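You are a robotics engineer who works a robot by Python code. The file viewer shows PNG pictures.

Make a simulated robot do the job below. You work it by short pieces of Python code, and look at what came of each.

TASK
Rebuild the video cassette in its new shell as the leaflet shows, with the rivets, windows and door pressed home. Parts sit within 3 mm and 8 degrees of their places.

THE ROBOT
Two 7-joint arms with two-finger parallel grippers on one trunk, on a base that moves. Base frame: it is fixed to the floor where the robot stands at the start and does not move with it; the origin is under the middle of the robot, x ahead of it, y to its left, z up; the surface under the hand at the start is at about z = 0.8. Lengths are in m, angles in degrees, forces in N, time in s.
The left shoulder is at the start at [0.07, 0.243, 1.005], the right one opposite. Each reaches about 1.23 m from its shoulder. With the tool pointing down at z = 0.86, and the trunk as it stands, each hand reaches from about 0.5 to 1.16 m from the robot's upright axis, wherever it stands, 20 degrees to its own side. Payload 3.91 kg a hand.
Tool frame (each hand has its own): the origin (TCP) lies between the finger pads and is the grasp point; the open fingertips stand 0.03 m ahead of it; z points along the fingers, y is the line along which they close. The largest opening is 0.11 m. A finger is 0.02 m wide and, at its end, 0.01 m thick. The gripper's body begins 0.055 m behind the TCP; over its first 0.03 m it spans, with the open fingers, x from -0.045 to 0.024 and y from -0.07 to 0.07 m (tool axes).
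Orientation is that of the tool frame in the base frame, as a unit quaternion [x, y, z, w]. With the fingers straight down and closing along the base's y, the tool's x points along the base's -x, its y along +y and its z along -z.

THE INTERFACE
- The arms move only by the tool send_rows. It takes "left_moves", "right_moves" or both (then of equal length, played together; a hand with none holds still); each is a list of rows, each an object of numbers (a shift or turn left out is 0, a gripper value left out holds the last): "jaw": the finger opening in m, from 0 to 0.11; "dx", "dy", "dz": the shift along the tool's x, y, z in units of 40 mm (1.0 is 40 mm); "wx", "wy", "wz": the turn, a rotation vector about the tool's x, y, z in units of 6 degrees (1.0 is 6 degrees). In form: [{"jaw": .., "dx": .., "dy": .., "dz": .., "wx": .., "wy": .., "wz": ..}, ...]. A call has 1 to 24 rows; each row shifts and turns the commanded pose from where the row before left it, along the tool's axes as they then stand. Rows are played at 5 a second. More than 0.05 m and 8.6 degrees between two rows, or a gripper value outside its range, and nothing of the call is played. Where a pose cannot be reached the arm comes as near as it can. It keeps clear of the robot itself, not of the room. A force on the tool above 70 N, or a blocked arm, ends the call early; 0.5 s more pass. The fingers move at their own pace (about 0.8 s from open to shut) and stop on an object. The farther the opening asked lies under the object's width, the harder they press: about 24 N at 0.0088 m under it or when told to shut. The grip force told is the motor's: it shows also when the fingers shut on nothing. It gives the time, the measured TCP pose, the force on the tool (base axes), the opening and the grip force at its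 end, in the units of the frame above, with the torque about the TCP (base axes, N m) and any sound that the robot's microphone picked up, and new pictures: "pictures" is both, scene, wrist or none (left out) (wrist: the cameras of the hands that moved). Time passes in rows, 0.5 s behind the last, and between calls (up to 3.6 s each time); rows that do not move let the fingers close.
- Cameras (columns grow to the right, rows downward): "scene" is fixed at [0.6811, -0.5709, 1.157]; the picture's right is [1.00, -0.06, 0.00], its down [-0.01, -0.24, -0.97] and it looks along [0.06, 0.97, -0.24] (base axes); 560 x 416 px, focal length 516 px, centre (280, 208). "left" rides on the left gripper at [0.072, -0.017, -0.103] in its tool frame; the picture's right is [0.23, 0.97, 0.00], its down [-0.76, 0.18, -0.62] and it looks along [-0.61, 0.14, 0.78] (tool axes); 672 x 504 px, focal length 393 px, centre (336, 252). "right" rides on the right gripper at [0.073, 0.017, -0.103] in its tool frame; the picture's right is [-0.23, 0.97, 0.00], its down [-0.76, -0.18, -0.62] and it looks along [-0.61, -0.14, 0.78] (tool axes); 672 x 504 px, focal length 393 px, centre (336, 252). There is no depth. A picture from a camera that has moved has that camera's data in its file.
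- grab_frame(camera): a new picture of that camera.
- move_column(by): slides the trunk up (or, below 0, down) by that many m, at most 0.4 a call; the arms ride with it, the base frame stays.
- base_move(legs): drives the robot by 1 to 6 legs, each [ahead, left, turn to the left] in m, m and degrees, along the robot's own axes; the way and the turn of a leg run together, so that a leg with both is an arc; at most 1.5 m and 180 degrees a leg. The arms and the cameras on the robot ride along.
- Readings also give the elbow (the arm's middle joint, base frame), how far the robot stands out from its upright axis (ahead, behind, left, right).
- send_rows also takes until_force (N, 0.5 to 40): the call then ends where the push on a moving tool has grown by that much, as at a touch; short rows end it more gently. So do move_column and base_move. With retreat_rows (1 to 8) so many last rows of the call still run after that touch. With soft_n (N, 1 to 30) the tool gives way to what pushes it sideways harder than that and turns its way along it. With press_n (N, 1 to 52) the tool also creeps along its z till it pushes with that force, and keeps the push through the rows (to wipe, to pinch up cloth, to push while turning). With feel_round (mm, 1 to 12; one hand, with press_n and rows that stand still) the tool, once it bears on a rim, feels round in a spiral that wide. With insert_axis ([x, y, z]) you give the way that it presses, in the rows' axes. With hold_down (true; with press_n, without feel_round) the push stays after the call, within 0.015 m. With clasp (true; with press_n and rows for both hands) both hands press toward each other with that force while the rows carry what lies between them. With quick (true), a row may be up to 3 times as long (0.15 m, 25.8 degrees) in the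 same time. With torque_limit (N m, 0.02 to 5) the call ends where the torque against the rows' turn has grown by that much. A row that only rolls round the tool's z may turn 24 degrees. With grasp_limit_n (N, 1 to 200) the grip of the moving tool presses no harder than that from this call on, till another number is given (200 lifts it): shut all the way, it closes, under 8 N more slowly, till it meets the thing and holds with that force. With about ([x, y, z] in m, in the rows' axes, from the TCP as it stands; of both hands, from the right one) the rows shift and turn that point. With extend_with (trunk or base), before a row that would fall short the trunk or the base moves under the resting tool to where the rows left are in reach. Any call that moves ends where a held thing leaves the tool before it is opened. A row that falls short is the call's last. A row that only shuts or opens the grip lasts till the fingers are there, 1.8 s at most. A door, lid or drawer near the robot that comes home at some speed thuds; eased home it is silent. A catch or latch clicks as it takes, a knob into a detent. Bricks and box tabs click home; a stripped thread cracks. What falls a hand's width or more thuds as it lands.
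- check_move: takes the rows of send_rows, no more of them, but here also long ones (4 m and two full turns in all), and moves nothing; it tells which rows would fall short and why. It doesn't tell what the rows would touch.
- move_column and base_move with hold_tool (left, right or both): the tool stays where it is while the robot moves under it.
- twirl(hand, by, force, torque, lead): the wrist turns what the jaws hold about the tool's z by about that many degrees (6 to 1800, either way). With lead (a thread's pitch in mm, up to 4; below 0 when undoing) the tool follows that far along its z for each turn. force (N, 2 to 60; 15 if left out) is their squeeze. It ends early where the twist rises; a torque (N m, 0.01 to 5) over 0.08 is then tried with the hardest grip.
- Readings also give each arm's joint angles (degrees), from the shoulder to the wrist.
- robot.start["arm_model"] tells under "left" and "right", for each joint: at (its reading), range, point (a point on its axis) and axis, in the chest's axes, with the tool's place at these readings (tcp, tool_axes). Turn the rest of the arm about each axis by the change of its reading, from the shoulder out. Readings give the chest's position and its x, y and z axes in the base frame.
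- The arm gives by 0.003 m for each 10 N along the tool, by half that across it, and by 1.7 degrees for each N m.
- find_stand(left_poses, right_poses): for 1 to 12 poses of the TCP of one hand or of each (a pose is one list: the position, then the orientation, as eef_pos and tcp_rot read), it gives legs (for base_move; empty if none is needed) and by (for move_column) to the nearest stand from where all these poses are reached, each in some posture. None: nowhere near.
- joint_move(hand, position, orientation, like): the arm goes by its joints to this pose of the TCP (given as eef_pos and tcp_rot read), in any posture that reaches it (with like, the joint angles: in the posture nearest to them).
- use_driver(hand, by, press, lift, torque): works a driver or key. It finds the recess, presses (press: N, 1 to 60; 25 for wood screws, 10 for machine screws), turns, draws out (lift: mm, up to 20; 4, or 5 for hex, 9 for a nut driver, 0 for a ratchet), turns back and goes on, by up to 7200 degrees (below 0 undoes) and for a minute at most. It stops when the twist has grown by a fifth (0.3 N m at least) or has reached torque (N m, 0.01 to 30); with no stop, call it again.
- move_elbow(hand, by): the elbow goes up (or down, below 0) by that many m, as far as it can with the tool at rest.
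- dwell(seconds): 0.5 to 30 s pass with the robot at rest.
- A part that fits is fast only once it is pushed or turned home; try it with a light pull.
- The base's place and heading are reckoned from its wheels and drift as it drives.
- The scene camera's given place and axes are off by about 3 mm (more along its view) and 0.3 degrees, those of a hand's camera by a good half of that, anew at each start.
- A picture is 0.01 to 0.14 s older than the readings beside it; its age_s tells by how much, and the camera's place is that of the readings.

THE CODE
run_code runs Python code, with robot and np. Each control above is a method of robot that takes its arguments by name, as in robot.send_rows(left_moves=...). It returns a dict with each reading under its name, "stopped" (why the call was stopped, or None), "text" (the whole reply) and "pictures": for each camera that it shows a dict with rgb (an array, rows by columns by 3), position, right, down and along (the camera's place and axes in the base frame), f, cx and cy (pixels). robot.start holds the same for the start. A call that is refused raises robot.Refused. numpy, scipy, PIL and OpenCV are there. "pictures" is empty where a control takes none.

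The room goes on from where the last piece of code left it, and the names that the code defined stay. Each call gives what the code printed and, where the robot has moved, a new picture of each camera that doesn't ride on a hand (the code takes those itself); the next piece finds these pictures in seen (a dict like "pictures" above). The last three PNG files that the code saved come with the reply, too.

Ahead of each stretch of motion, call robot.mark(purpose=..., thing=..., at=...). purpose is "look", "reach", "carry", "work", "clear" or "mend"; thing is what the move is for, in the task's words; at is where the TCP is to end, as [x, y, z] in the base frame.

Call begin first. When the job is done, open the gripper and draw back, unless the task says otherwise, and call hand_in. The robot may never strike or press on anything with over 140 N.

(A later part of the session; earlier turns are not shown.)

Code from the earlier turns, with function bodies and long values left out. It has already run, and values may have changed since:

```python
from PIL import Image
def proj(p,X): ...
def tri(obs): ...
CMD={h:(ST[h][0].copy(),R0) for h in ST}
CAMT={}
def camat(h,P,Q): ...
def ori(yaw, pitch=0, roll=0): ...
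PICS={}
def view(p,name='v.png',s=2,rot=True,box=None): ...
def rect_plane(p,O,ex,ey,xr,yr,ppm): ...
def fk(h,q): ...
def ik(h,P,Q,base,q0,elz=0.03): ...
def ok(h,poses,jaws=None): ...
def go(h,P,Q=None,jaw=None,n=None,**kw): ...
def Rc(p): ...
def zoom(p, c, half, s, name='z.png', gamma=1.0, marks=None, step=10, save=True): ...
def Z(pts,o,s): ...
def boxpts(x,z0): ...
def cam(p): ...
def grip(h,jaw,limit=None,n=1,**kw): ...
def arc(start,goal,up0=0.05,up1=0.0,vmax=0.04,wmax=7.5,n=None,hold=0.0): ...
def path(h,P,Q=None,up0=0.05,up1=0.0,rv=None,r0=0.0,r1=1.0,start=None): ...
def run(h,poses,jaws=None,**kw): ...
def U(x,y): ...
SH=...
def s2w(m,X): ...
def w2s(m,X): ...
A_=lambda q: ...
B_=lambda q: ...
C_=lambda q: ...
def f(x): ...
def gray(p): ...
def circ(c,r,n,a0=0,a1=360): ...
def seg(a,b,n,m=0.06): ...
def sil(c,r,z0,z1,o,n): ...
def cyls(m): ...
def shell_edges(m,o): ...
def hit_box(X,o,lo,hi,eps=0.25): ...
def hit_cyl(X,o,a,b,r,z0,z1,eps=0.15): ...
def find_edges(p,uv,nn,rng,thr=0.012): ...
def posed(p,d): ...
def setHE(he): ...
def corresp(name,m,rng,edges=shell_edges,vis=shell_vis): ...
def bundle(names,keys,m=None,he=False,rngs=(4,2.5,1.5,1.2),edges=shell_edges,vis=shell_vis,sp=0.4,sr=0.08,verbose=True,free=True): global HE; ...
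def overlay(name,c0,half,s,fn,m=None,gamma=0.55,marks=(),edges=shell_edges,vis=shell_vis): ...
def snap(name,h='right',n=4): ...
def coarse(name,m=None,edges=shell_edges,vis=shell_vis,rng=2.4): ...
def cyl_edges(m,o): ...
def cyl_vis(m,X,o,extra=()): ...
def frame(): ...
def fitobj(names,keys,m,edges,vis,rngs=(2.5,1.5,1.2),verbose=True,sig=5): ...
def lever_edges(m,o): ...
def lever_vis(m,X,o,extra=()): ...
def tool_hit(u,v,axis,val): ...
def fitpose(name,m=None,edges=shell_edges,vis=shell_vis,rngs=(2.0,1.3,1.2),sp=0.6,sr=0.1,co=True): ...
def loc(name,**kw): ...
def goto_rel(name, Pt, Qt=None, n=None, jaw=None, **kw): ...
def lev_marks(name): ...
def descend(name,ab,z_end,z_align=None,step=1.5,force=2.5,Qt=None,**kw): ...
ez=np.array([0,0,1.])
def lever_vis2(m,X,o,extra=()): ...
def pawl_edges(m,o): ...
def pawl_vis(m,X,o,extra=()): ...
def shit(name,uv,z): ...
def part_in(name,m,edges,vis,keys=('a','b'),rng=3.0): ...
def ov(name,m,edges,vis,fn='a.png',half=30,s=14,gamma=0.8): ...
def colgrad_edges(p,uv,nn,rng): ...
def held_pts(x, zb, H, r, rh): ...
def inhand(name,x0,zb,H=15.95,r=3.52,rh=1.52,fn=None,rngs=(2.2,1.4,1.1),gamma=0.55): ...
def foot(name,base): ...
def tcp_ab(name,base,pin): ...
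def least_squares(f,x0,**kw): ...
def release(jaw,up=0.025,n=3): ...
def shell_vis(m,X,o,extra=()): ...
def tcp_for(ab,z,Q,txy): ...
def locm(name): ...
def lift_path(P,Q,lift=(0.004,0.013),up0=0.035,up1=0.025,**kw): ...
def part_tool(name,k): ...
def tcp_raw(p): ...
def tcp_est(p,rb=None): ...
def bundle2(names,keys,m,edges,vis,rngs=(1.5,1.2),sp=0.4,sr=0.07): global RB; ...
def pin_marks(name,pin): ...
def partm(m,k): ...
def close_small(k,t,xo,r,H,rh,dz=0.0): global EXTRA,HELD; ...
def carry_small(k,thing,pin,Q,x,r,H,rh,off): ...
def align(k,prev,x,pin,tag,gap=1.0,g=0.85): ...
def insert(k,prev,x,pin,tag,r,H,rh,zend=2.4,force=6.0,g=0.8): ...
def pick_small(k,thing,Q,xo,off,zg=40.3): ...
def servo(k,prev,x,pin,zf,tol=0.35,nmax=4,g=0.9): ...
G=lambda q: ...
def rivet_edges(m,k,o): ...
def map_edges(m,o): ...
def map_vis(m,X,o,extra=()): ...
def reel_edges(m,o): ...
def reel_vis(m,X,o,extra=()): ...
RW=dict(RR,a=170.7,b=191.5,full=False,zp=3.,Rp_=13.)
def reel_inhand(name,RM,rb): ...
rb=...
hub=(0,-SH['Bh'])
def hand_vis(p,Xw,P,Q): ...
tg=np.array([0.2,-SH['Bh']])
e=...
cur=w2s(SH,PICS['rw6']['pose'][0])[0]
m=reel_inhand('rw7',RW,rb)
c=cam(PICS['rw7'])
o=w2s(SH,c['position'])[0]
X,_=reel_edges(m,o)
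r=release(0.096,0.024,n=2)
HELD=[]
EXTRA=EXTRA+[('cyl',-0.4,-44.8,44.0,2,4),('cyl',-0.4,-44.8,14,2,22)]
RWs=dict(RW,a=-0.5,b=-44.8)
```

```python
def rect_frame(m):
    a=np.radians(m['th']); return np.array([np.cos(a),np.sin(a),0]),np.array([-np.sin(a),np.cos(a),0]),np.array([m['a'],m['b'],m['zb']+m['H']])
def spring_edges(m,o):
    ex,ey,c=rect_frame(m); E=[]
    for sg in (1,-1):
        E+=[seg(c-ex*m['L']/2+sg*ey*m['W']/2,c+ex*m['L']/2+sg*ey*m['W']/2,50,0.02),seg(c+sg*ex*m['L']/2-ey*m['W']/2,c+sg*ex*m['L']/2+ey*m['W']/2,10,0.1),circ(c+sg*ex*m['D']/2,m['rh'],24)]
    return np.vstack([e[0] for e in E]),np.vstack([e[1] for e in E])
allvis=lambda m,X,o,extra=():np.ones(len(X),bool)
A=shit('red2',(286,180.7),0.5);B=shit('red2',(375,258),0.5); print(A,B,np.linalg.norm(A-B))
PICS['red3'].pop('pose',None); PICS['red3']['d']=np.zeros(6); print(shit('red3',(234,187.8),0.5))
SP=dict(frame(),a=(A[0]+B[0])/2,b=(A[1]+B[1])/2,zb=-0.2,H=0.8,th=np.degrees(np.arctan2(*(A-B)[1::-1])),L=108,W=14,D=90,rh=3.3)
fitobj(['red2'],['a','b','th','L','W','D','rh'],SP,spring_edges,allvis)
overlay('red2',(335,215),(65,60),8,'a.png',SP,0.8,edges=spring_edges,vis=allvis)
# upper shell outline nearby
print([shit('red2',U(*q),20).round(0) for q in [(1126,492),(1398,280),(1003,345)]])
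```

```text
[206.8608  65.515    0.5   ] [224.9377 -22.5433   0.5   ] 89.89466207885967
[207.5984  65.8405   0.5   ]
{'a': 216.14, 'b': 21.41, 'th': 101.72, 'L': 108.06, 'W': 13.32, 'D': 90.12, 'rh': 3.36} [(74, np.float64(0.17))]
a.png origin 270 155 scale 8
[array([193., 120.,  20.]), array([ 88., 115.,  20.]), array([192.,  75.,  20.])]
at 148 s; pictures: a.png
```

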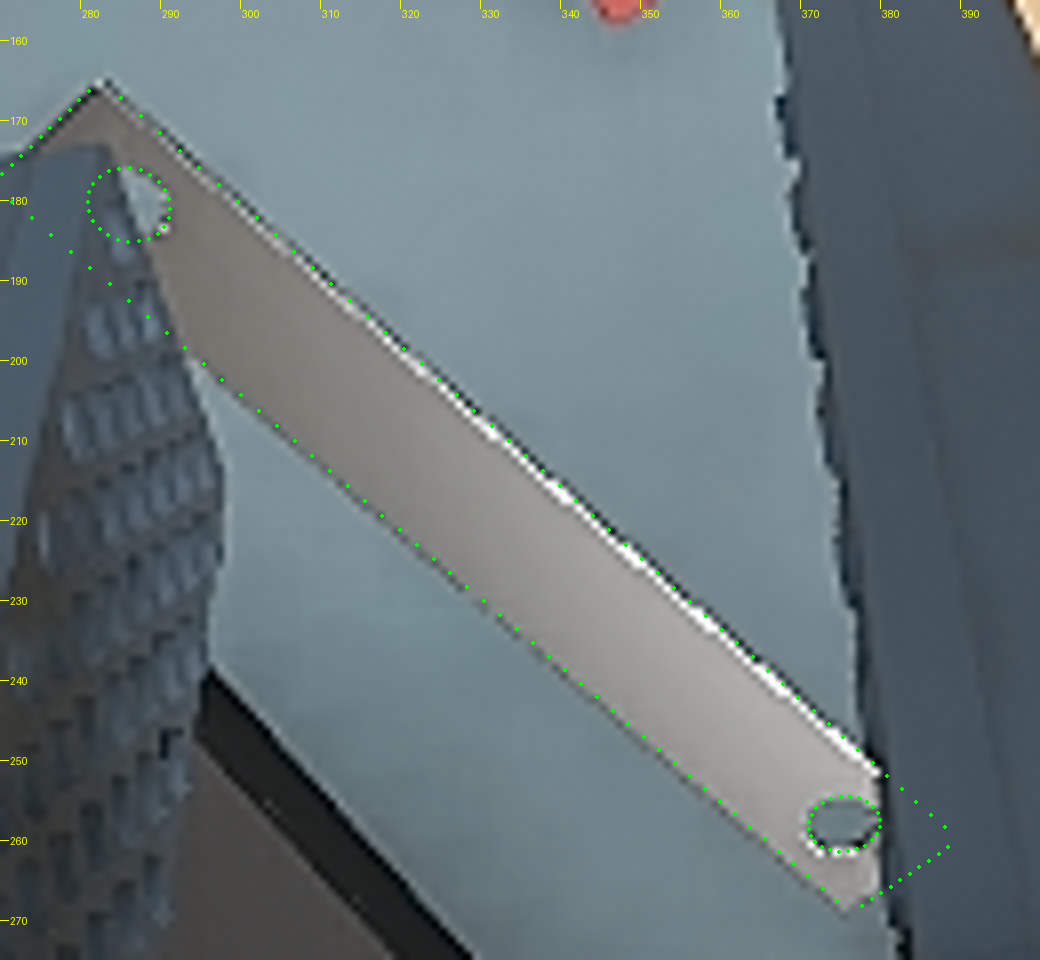

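```python
def T3(*o):
    X,res=tri([(cam(PICS[n]),*uv) for n,uv in o]); return w2s(SH,X)[0].round(1),np.abs(res).max()
H2=lambda x,y:(x/2,y/2)
print('label near-left',T3(('g1_4',H2(1014,272)),('red3',U(1483,223)),('red2',U(1164,209)),('sh1',U(567,184))))
print('label far-left',T3(('g1_4',H2(1266,214)),('red3',U(1274,272)),('sh1',U(544,121))))
print('win near-inner',T3(('g1_4',H2(988,230)),('red3',U(1541,261)),('red2',U(1200,226))))
print('win far-inner',T3(('g1_4',H2(1270,161)),('red3',U(1308,317)),('red2',U(1077,304))))
print('win near-outer',T3(('g1_4',H2(986,60)),('red2',U(1283,297)),('sh1',U(441,234))))
print('win far-outer',T3(('red3',U(1412,468)),('red2',U(1156,385))))
print('ear hole',T3(('g1_4',H2(833,50)),('red2',U(1360,277)),('sh1',U(434,310))))
print('rear hole',T3(('red3',U(1353,543)),('red2',U(1134,442))))
zoom(PICS['g1_4'],(425,35),(50,35),13,'a.png',gamma=0.6)
zoom(PICS['red3'],(112,108),(40,35),14,'b.png',gamma=0.5)
zoom(PICS['red2'],(160,190),(100,70),7,'c.png',gamma=0.5)
```

```text
label near-left (array([117.6,  61. ,  11.5]), np.float64(1.2))
label far-left (array([161.3,  60.8,   6.1]), np.float64(16.0))
win near-inner (array([112.4,  70.8,  10.9]), np.float64(0.5))
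win far-inner (array([162.4,  72.2,  11.4]), np.float64(1.1))
win near-outer (array([111.8, 101. ,  11.8]), np.float64(1.2))
win far-outer (array([155.9,  99.7,   3. ]), np.float64(0.1))
ear hole (array([ 86.5, 107.7,   9.9]), np.float64(1.7))
rear hole (array([168.7, 107.3,  -4.1]), np.float64(0.3))
a.png origin 375 0 scale 13
b.png origin 72 73 scale 14
c.png origin 60 120 scale 7
at 148 s; pictures: a.png, b.png, c.png
```

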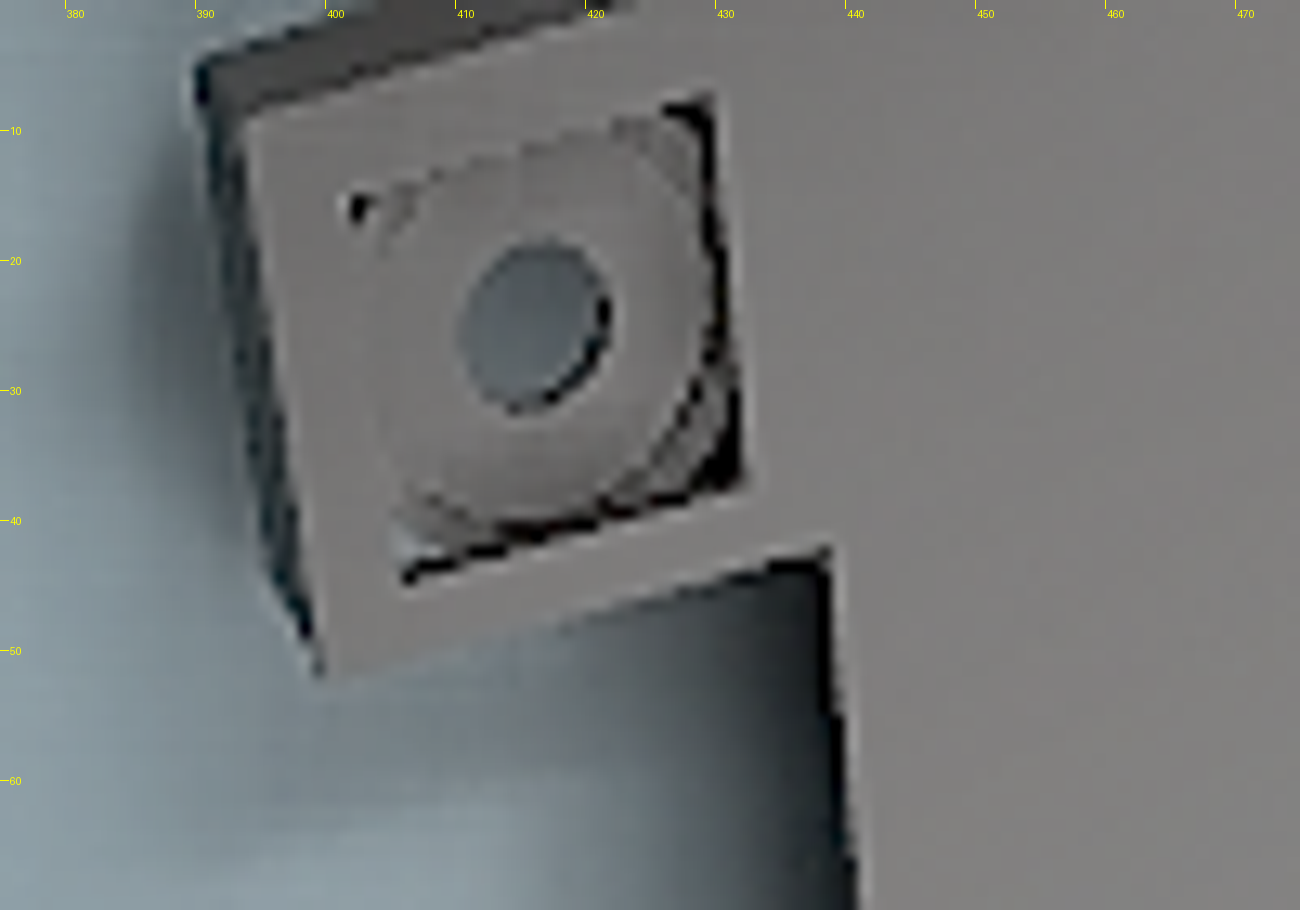

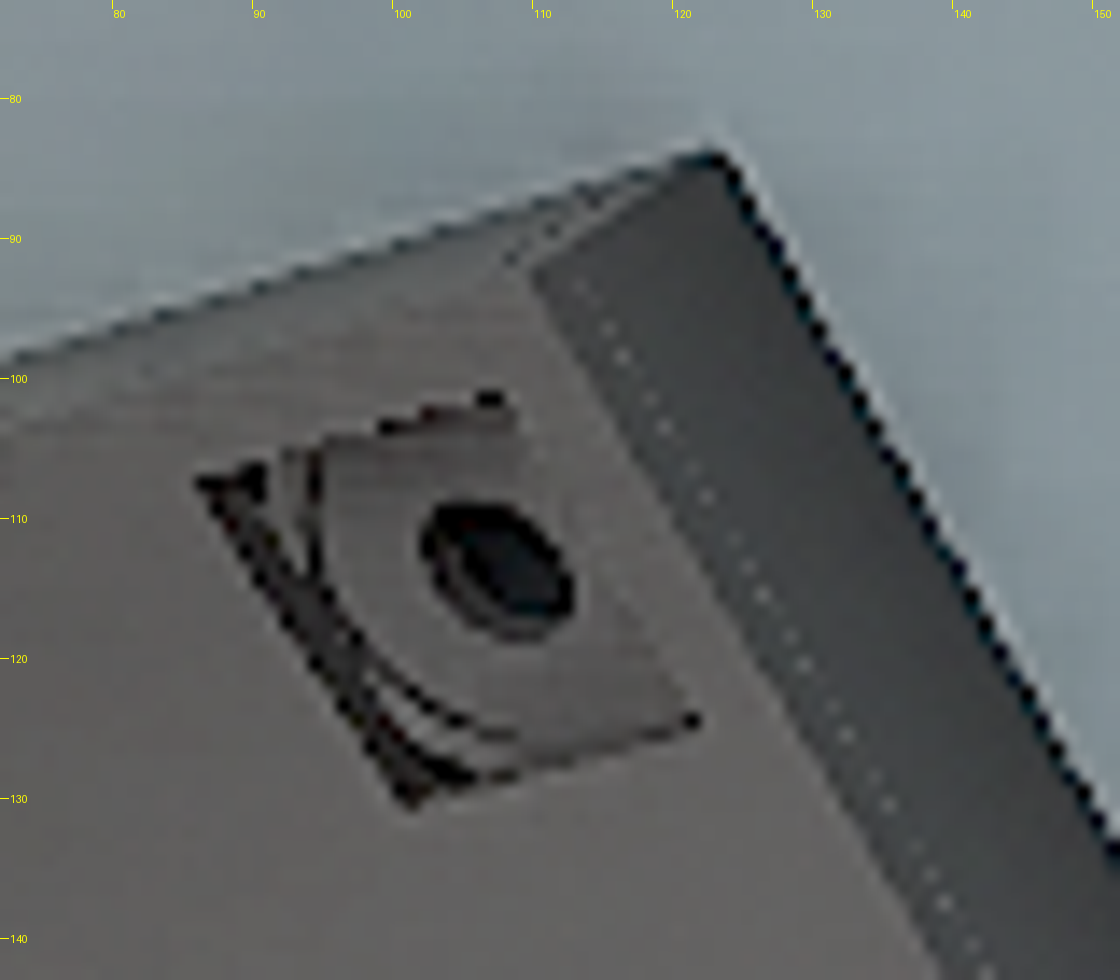

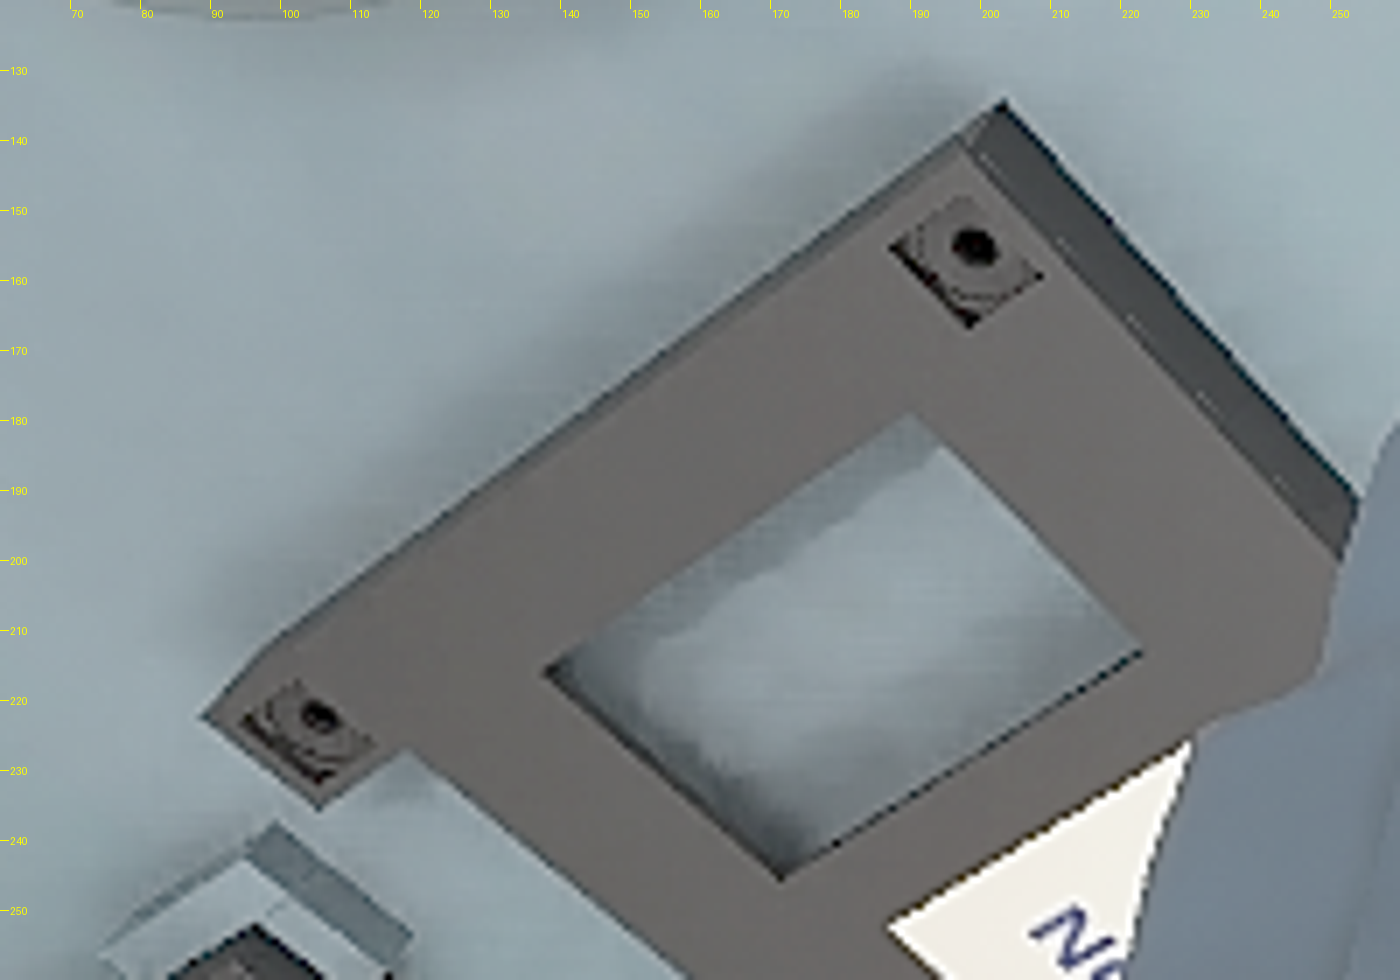

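```python
c_=s2w(SH,[136,21.5,0])[0]*1000
UP=dict(cx=c_[0],cy=c_[1],psi=SH['psi']+181,z0=SH['z0']-0.2,Ht=12.0,Ar=-46.4,Af=56.4,An=43.,Bn=80.,L2=93.5,w0=-26.,w1=24.,v0=49.5,v1=79.5,l0=-26.,l1=18.5,lb=39.5,Apr=-39.5,Apf=49.5,Bp=86.5,Apc=37.,zh=10.,rh=1.9,sq=4.6,tt=2.)
def uholes(m): return [(m['Apr'],m['Bp']),(m['Apr'],-m['Bp']),(m['Apf'],m['Bp']),(m['Apf'],-m['Bp']),(m['Apc'],0)]
def up_edges(m,o):
    H=m['Ht']; E=[]
    def poly(pts,z,close=True,den=3.0,ns=None):
        for i in range(len(pts)-(0 if close else 1)):
            a,b=pts[i],pts[(i+1)%len(pts)]; E.append(seg(tuple(a)+(z,),tuple(b)+(z,),ns[i],0.5/ns[i]+0.02))
    out=[(m['Ar'],-m['L2']),(m['Ar'],m['L2']),(m['Af'],m['L2']),(m['Af'],m['Bn']),(m['An'],m['Bn']),(m['An'],-m['Bn']),(m['Af'],-m['Bn']),(m['Af'],-m['L2'])]
    poly(out,H,ns=[50,30,5,5,45,5,5,30])
    for sg in (1,-1): poly([(m['w0'],sg*m['v0']),(m['w1'],sg*m['v0']),(m['w1'],sg*m['v1']),(m['w0'],sg*m['v1'])],H,ns=[16,10,16,10])
    poly([(m['l0'],-m['lb']),(m['l1'],-m['lb']),(m['l1'],m['lb']),(m['l0'],m['lb'])],H,ns=[16,26,16,26])
    for a,b in uholes(m): E.append(circ((a,b,m['zh']),m['rh'],12))
    poly([(m['Af'],-m['L2']),(m['Ar'],-m['L2']),(m['Ar'],m['L2']),(m['Af'],m['L2'])],0,close=False,ns=[20,35,20])
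    return np.vstack([e[0] for e in E]),np.vstack([e[1] for e in E])
def up_vis(m,X,o,extra=()):
    h=hit_box(X,o,(m['Ar'],-m['L2'],0),(m['Af'],m['L2'],m['Ht']),0.1)&(X[:,2]<1)
    if m.get('nobottom'): h|=X[:,2]<1
    return ~h
NU=['g1_4','g1_5','or_10','red2','sh1','rw8','rw4','re1']
for n in NU: PICS[n]['d']=np.r_[(PICS[n]['pose'][0]-tcp_est(PICS[n])[0])*1000,(PICS[n]['pose'][1]*tcp_est(PICS[n])[1].inv()).as_rotvec(degrees=True)]
fitobj(NU,['cx','cy','psi'],UP,up_edges,up_vis,rngs=(5,3))
fitobj(NU,['cx','cy','psi','Ht','An','Bn','w0','w1','v0','v1','l0','l1','lb','zh','rh'],UP,up_edges,up_vis,rngs=(3,2,1.3))
print(w2s(SH,[UP['cx']/1000,UP['cy']/1000,0.81]),UP['psi']-SH['psi'])
overlay('g1_4',(520,160),(152,160),3,'a.png',UP,0.6,edges=up_edges,vis=up_vis)
overlay('red2',(160,190),(100,70),7,'b.png',UP,0.5,edges=up_edges,vis=up_vis)
```

```text
{'cx': 725.55, 'cy': 450.88, 'psi': 194.83} [(146, np.float64(0.64)), (155, np.float64(0.72)), (142, np.float64(1.11)), (198, np.float64(0.81)), (80, np.float64(0.32)), (55, np.float64(0.26)), (78, np.float64(0.42))]
{'cx': 726.07, 'cy': 451.08, 'psi': 195.1, 'Ht': 12.03, 'An': 43.28, 'Bn': 80.44, 'w0': -24.85, 'w1': 25.02, 'v0': 49.39, 'v1': 79.32, 'l0': -26.16, 'l1': 20.11, 'lb': 39.33, 'zh': 8.7, 'rh': 1.77} [(173, np.float64(0.18)), (176, np.float64(0.17)), (178, np.float64(0.33)), (192, np.float64(0.47)), (78, np.float64(0.25)), (49, np.float64(0.35)), (77, np.float64(0.61))]
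[[138.4703  22.3211   2.4044]] 181.49688946048005
a.png origin 368 0 scale 3
b.png origin 60 120 scale 7
at 148 s; pictures: a.png, b.png
```

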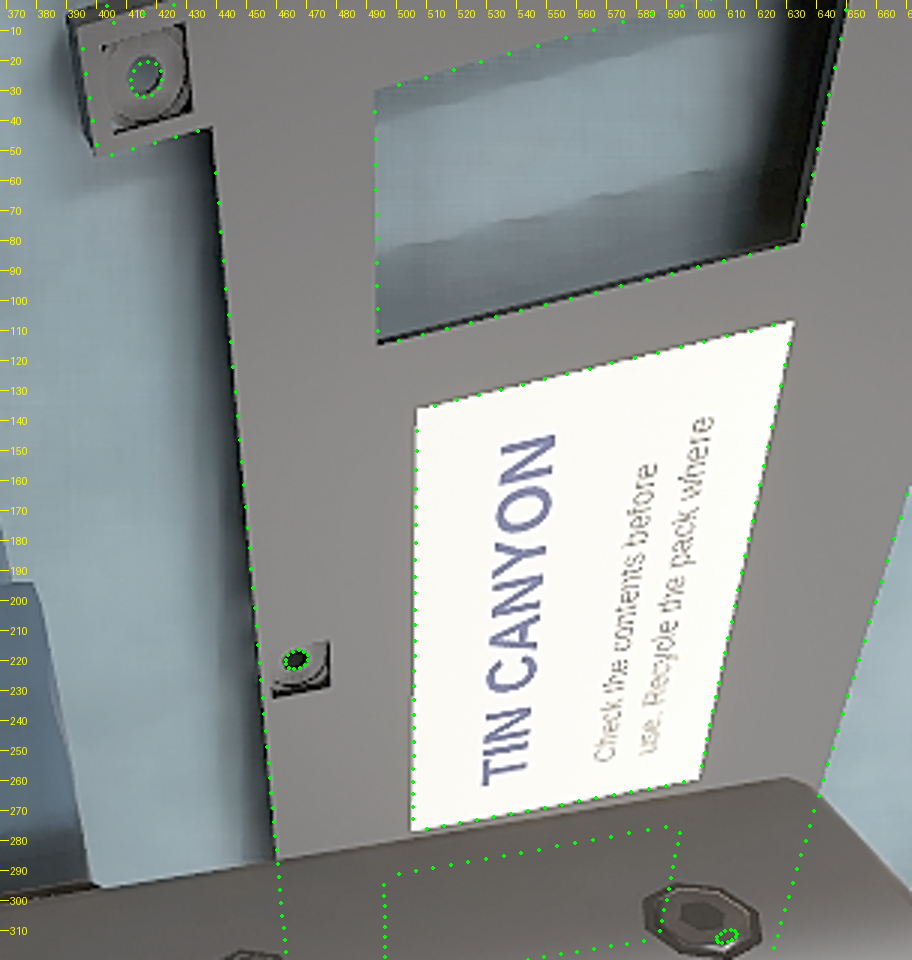

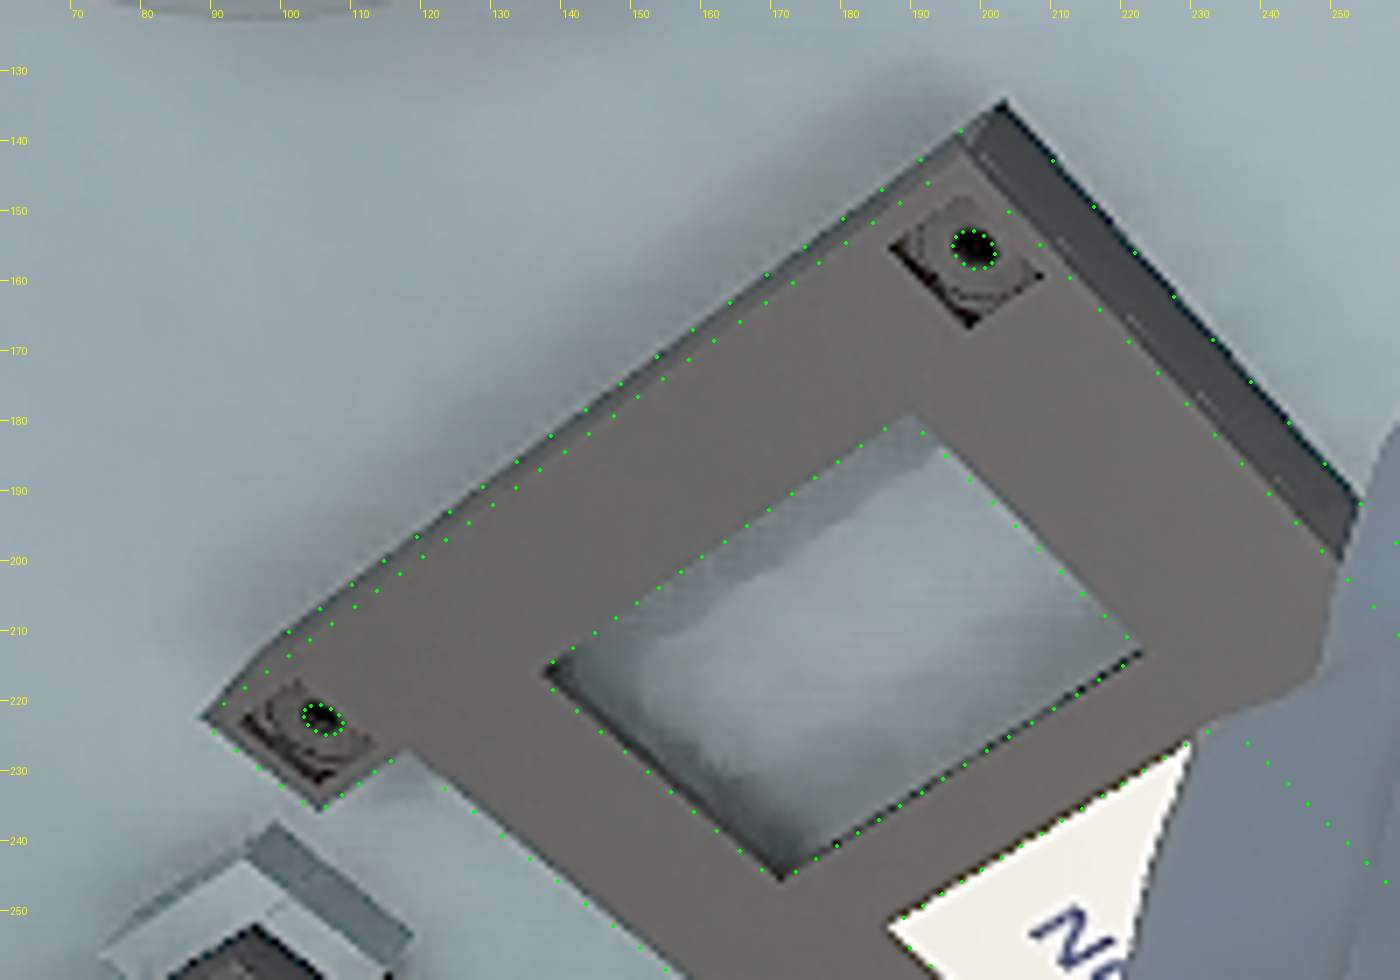

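```python
snap('c0'); view(PICS['c0'],'a.png',1.6); view(PICS['red1b'],'b.png',2)
sc=robot.grab_frame(camera='scene'); print(sc.keys())
Image.fromarray(sc['pictures']['scene']['rgb']).resize((1120,832),Image.BICUBIC).save('c.png')
```

```text
dict_keys(['stopped', 'text', 'taken', 'pictures'])
at 148 s; pictures: a.png, b.png, c.png
```

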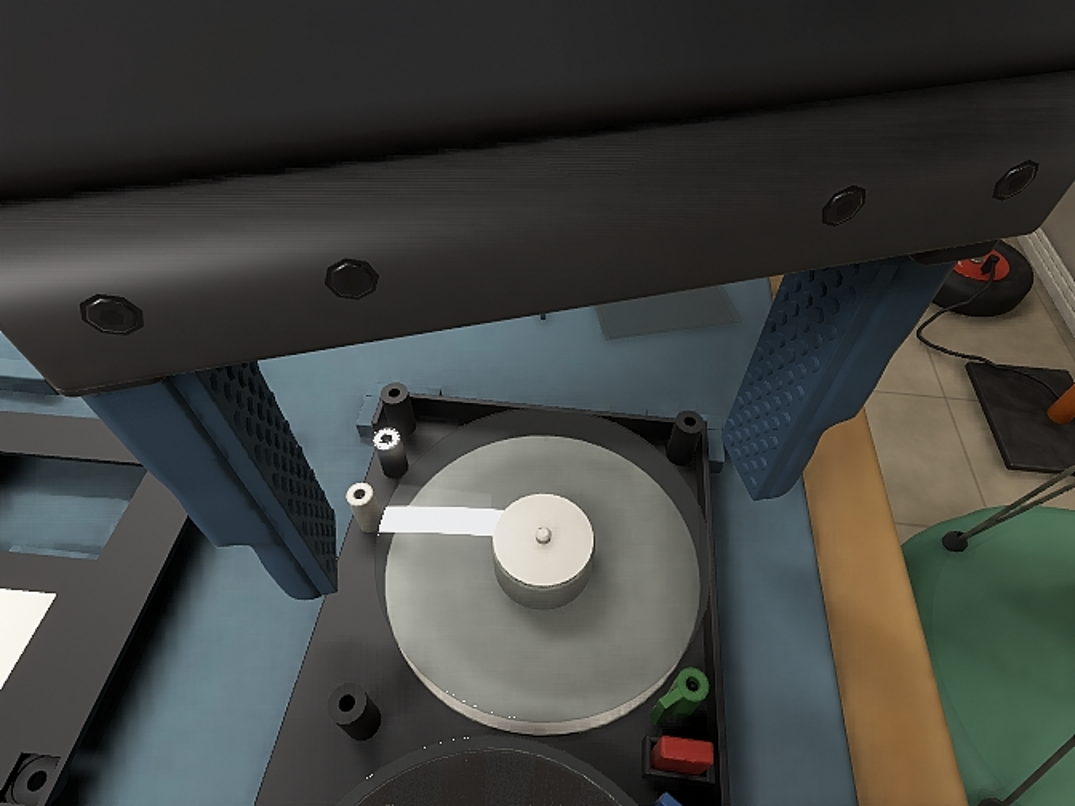

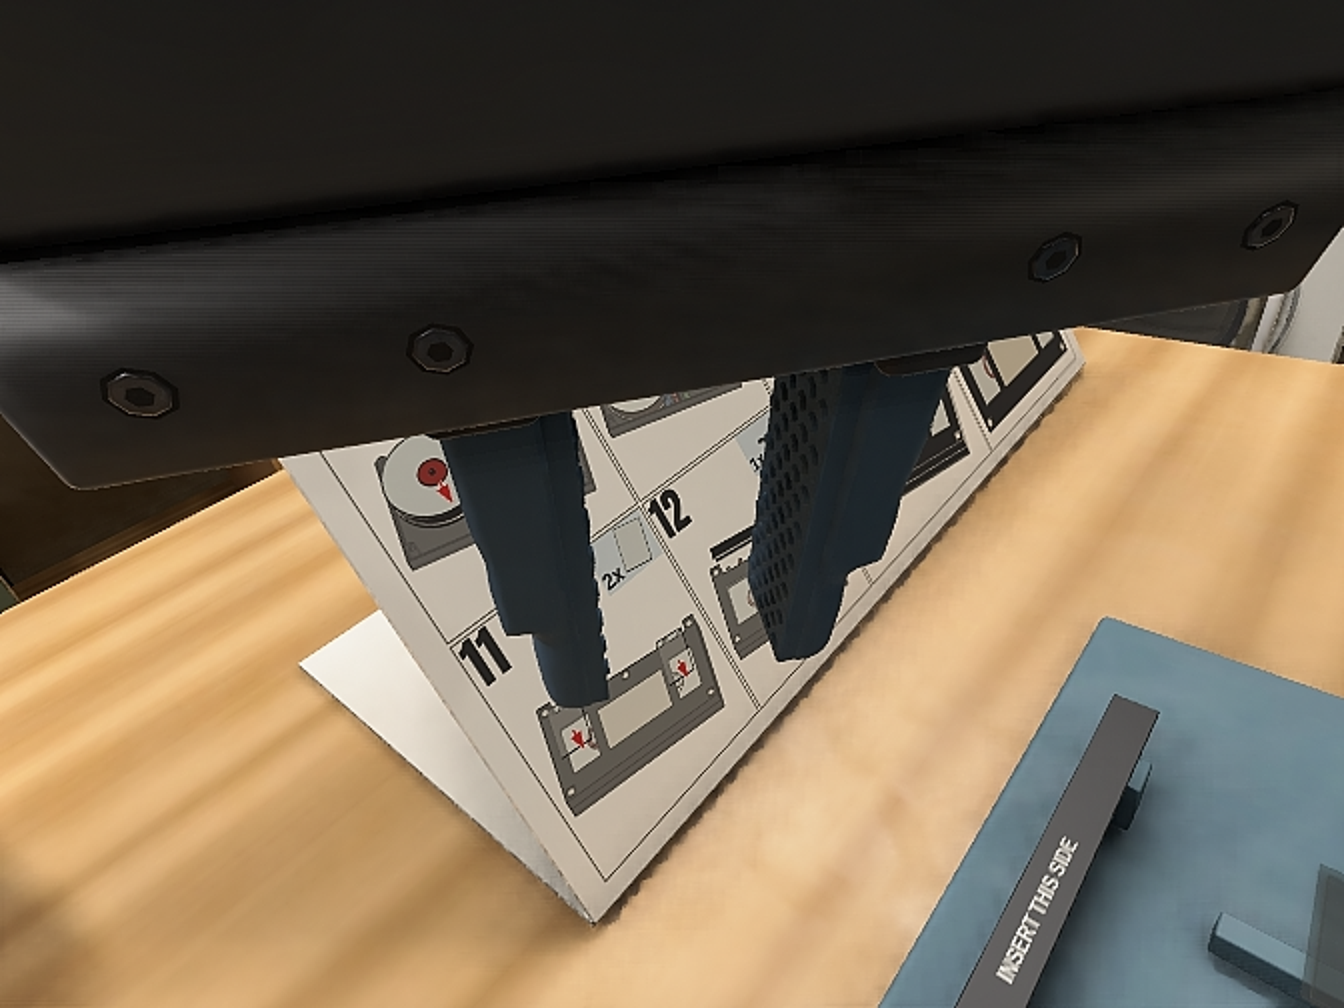

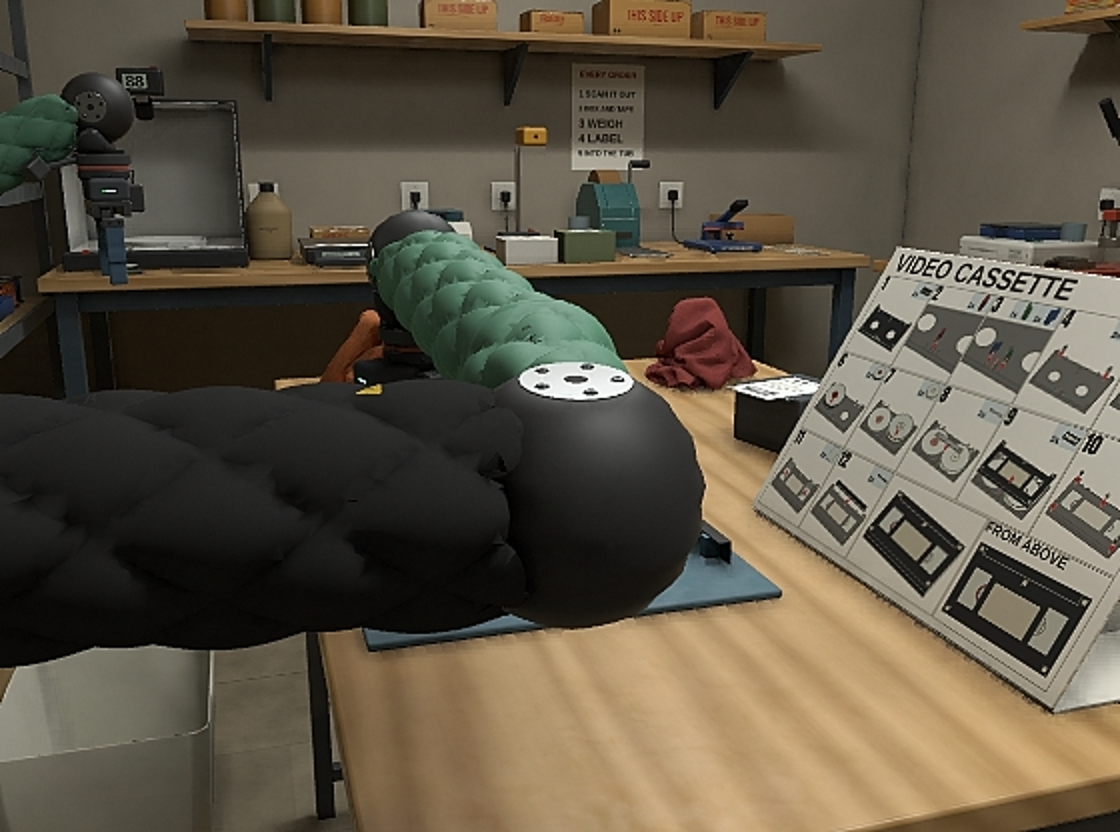

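```python
def seen_in(X,names=None):
    out=[]
    for n,p in PICS.items():
        if p.get('hand')!='right': continue
        try:
            c=cam(p); Xw=s2w(SH,X); P,Q=p.get('pose') or tcp_est(p)
            if ((Xw-c['position'])@c['along']).min()<=0: continue
            uv=proj(c,Xw); v=hand_vis(p,Xw,P,Q)
            if v.all(): out.append((n,uv.round(0).tolist(),round(float(np.linalg.norm(Xw[0]-c['position']))*1000)))
        except Exception as e: pass
    return out
for o in seen_in([[216,21,0]]): print(o)
print(); 
for o in seen_in([[258,-20,10]]): print(o)
```

```text
('red2', [[334.0, 222.0]], 278)
at 148 s; pictures: none, as the robot has not moved
```

```python
view(PICS['red2'],'a.png',2); overlay('red2',(334,222),(120,90),5,'b.png',SP,0.8,edges=spring_edges,vis=allvis)
view(PICS['red3'],'c.png',2)
```

```text
b.png origin 214 132 scale 5
at 148 s; pictures: a.png, b.png, c.png
```

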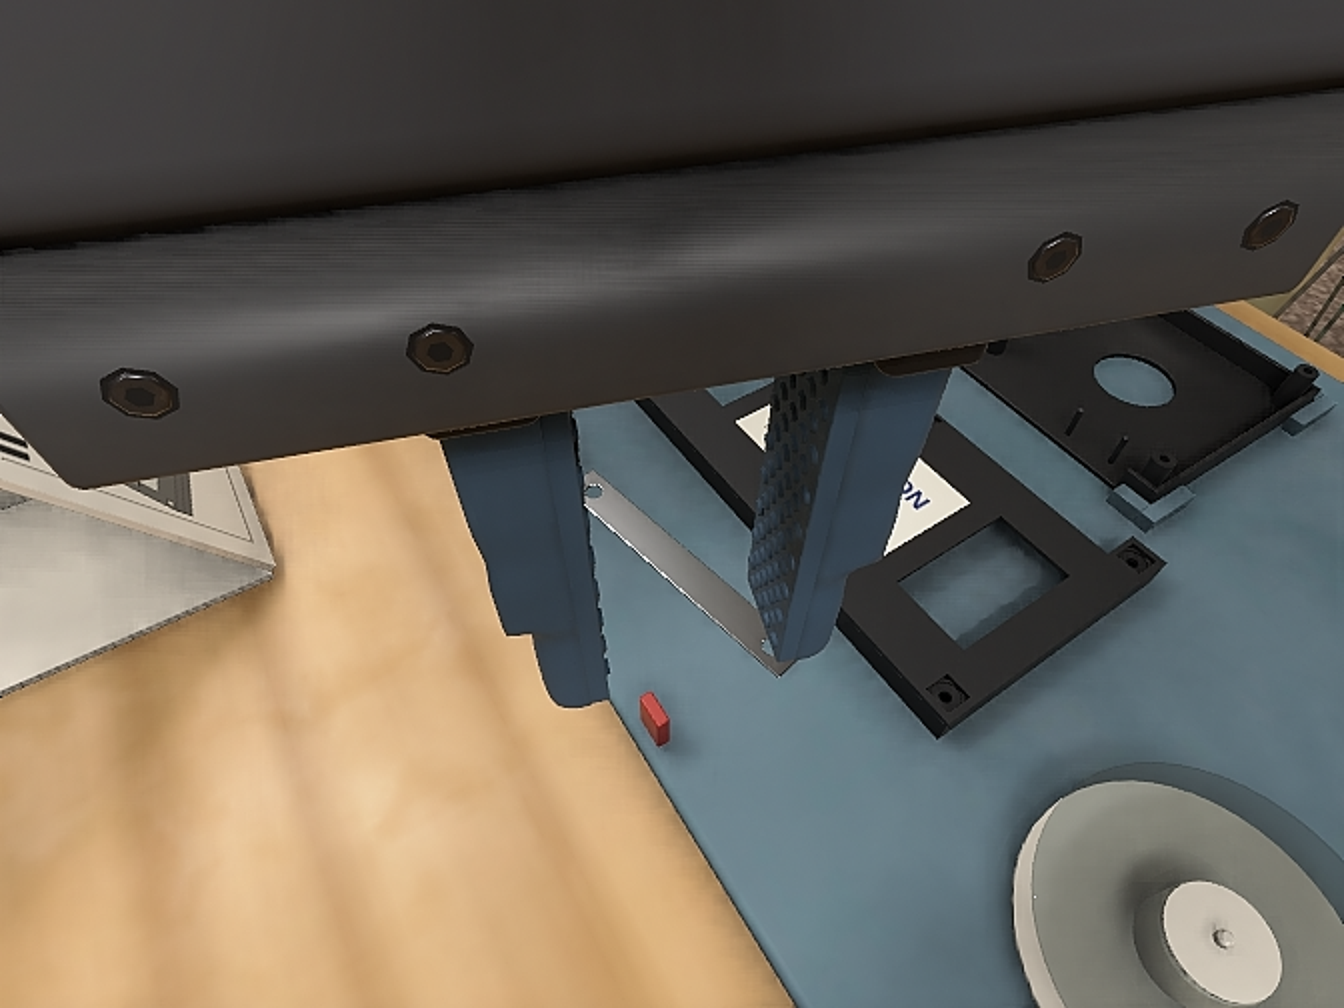

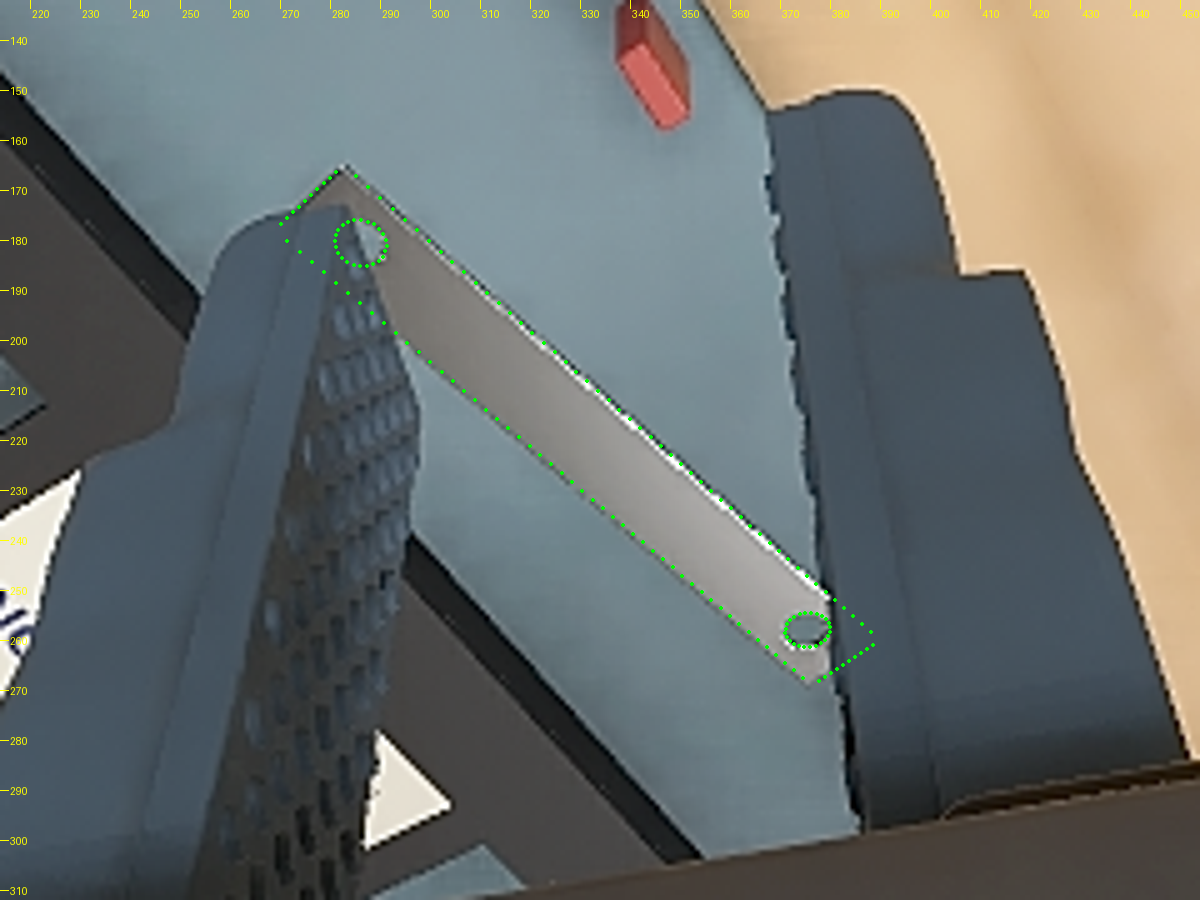

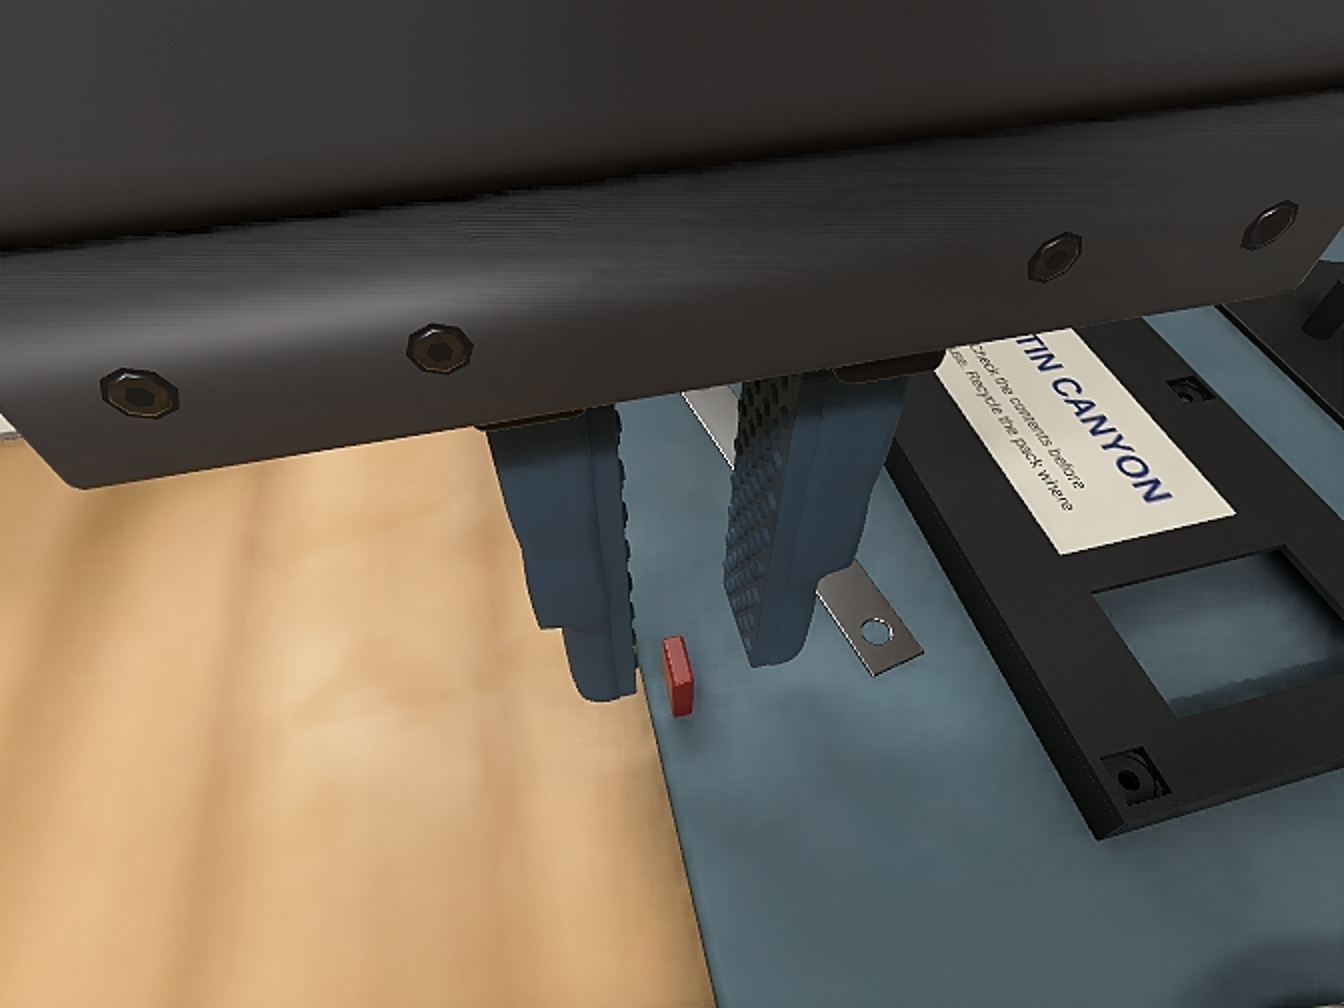

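```python
Qs=ori(SH['psi']+SP['th']-180)
Pg=tcp_for((SP['a'],SP['b']),30.0,Qs,(0,-0.25))
robot.mark(purpose='reach',thing='leaf spring',at=[float(v) for v in Pg])
poses=path('right',Pg+ez*0.018,Qs,up0=0.01,up1=0.03)
print(len(poses),[w2s(SH,p)[0].round(0).tolist() for p,q in poses])
r=run('right',poses,0.022)
snap('sp1'); view(PICS['sp1'],'a.png',2)
SP1,t=part_in('sp1',SP,spring_edges,allvis,keys=('a','b','th'))
overlay('sp1',(336,160),(130,155),4,'b.png',SP1,0.8,edges=spring_edges,vis=allvis)
```

```text
7 [[17.0, -39.0, 74.0], [50.0, -29.0, 75.0], [91.0, -17.0, 76.0], [133.0, -4.0, 75.0], [174.0, 9.0, 73.0], [207.0, 19.0, 67.0], [216.0, 21.0, 48.0]]
t 150.4 stopped None pos [0.8022, 0.4686, 0.8552] rot [0.535, 0.845, -0.002, -0.001] F [-0.4, 0.2, -0.2] T [0.0, -0.01, 0.04] w 0.0432 gf 0.1
    ["right joints allow a turn about the tool's z of: [210.0, -130.0]"]
{'a': 214.64, 'b': 21.46, 'th': 102.0} [(153, np.float64(0.24))]
base in tool [ 0.18 -1.92 47.94] tcp-cmd [ 0.39  0.27 -0.27]
b.png origin 206 5 scale 4
at 151 s; pictures: scene, a.png, b.png
```

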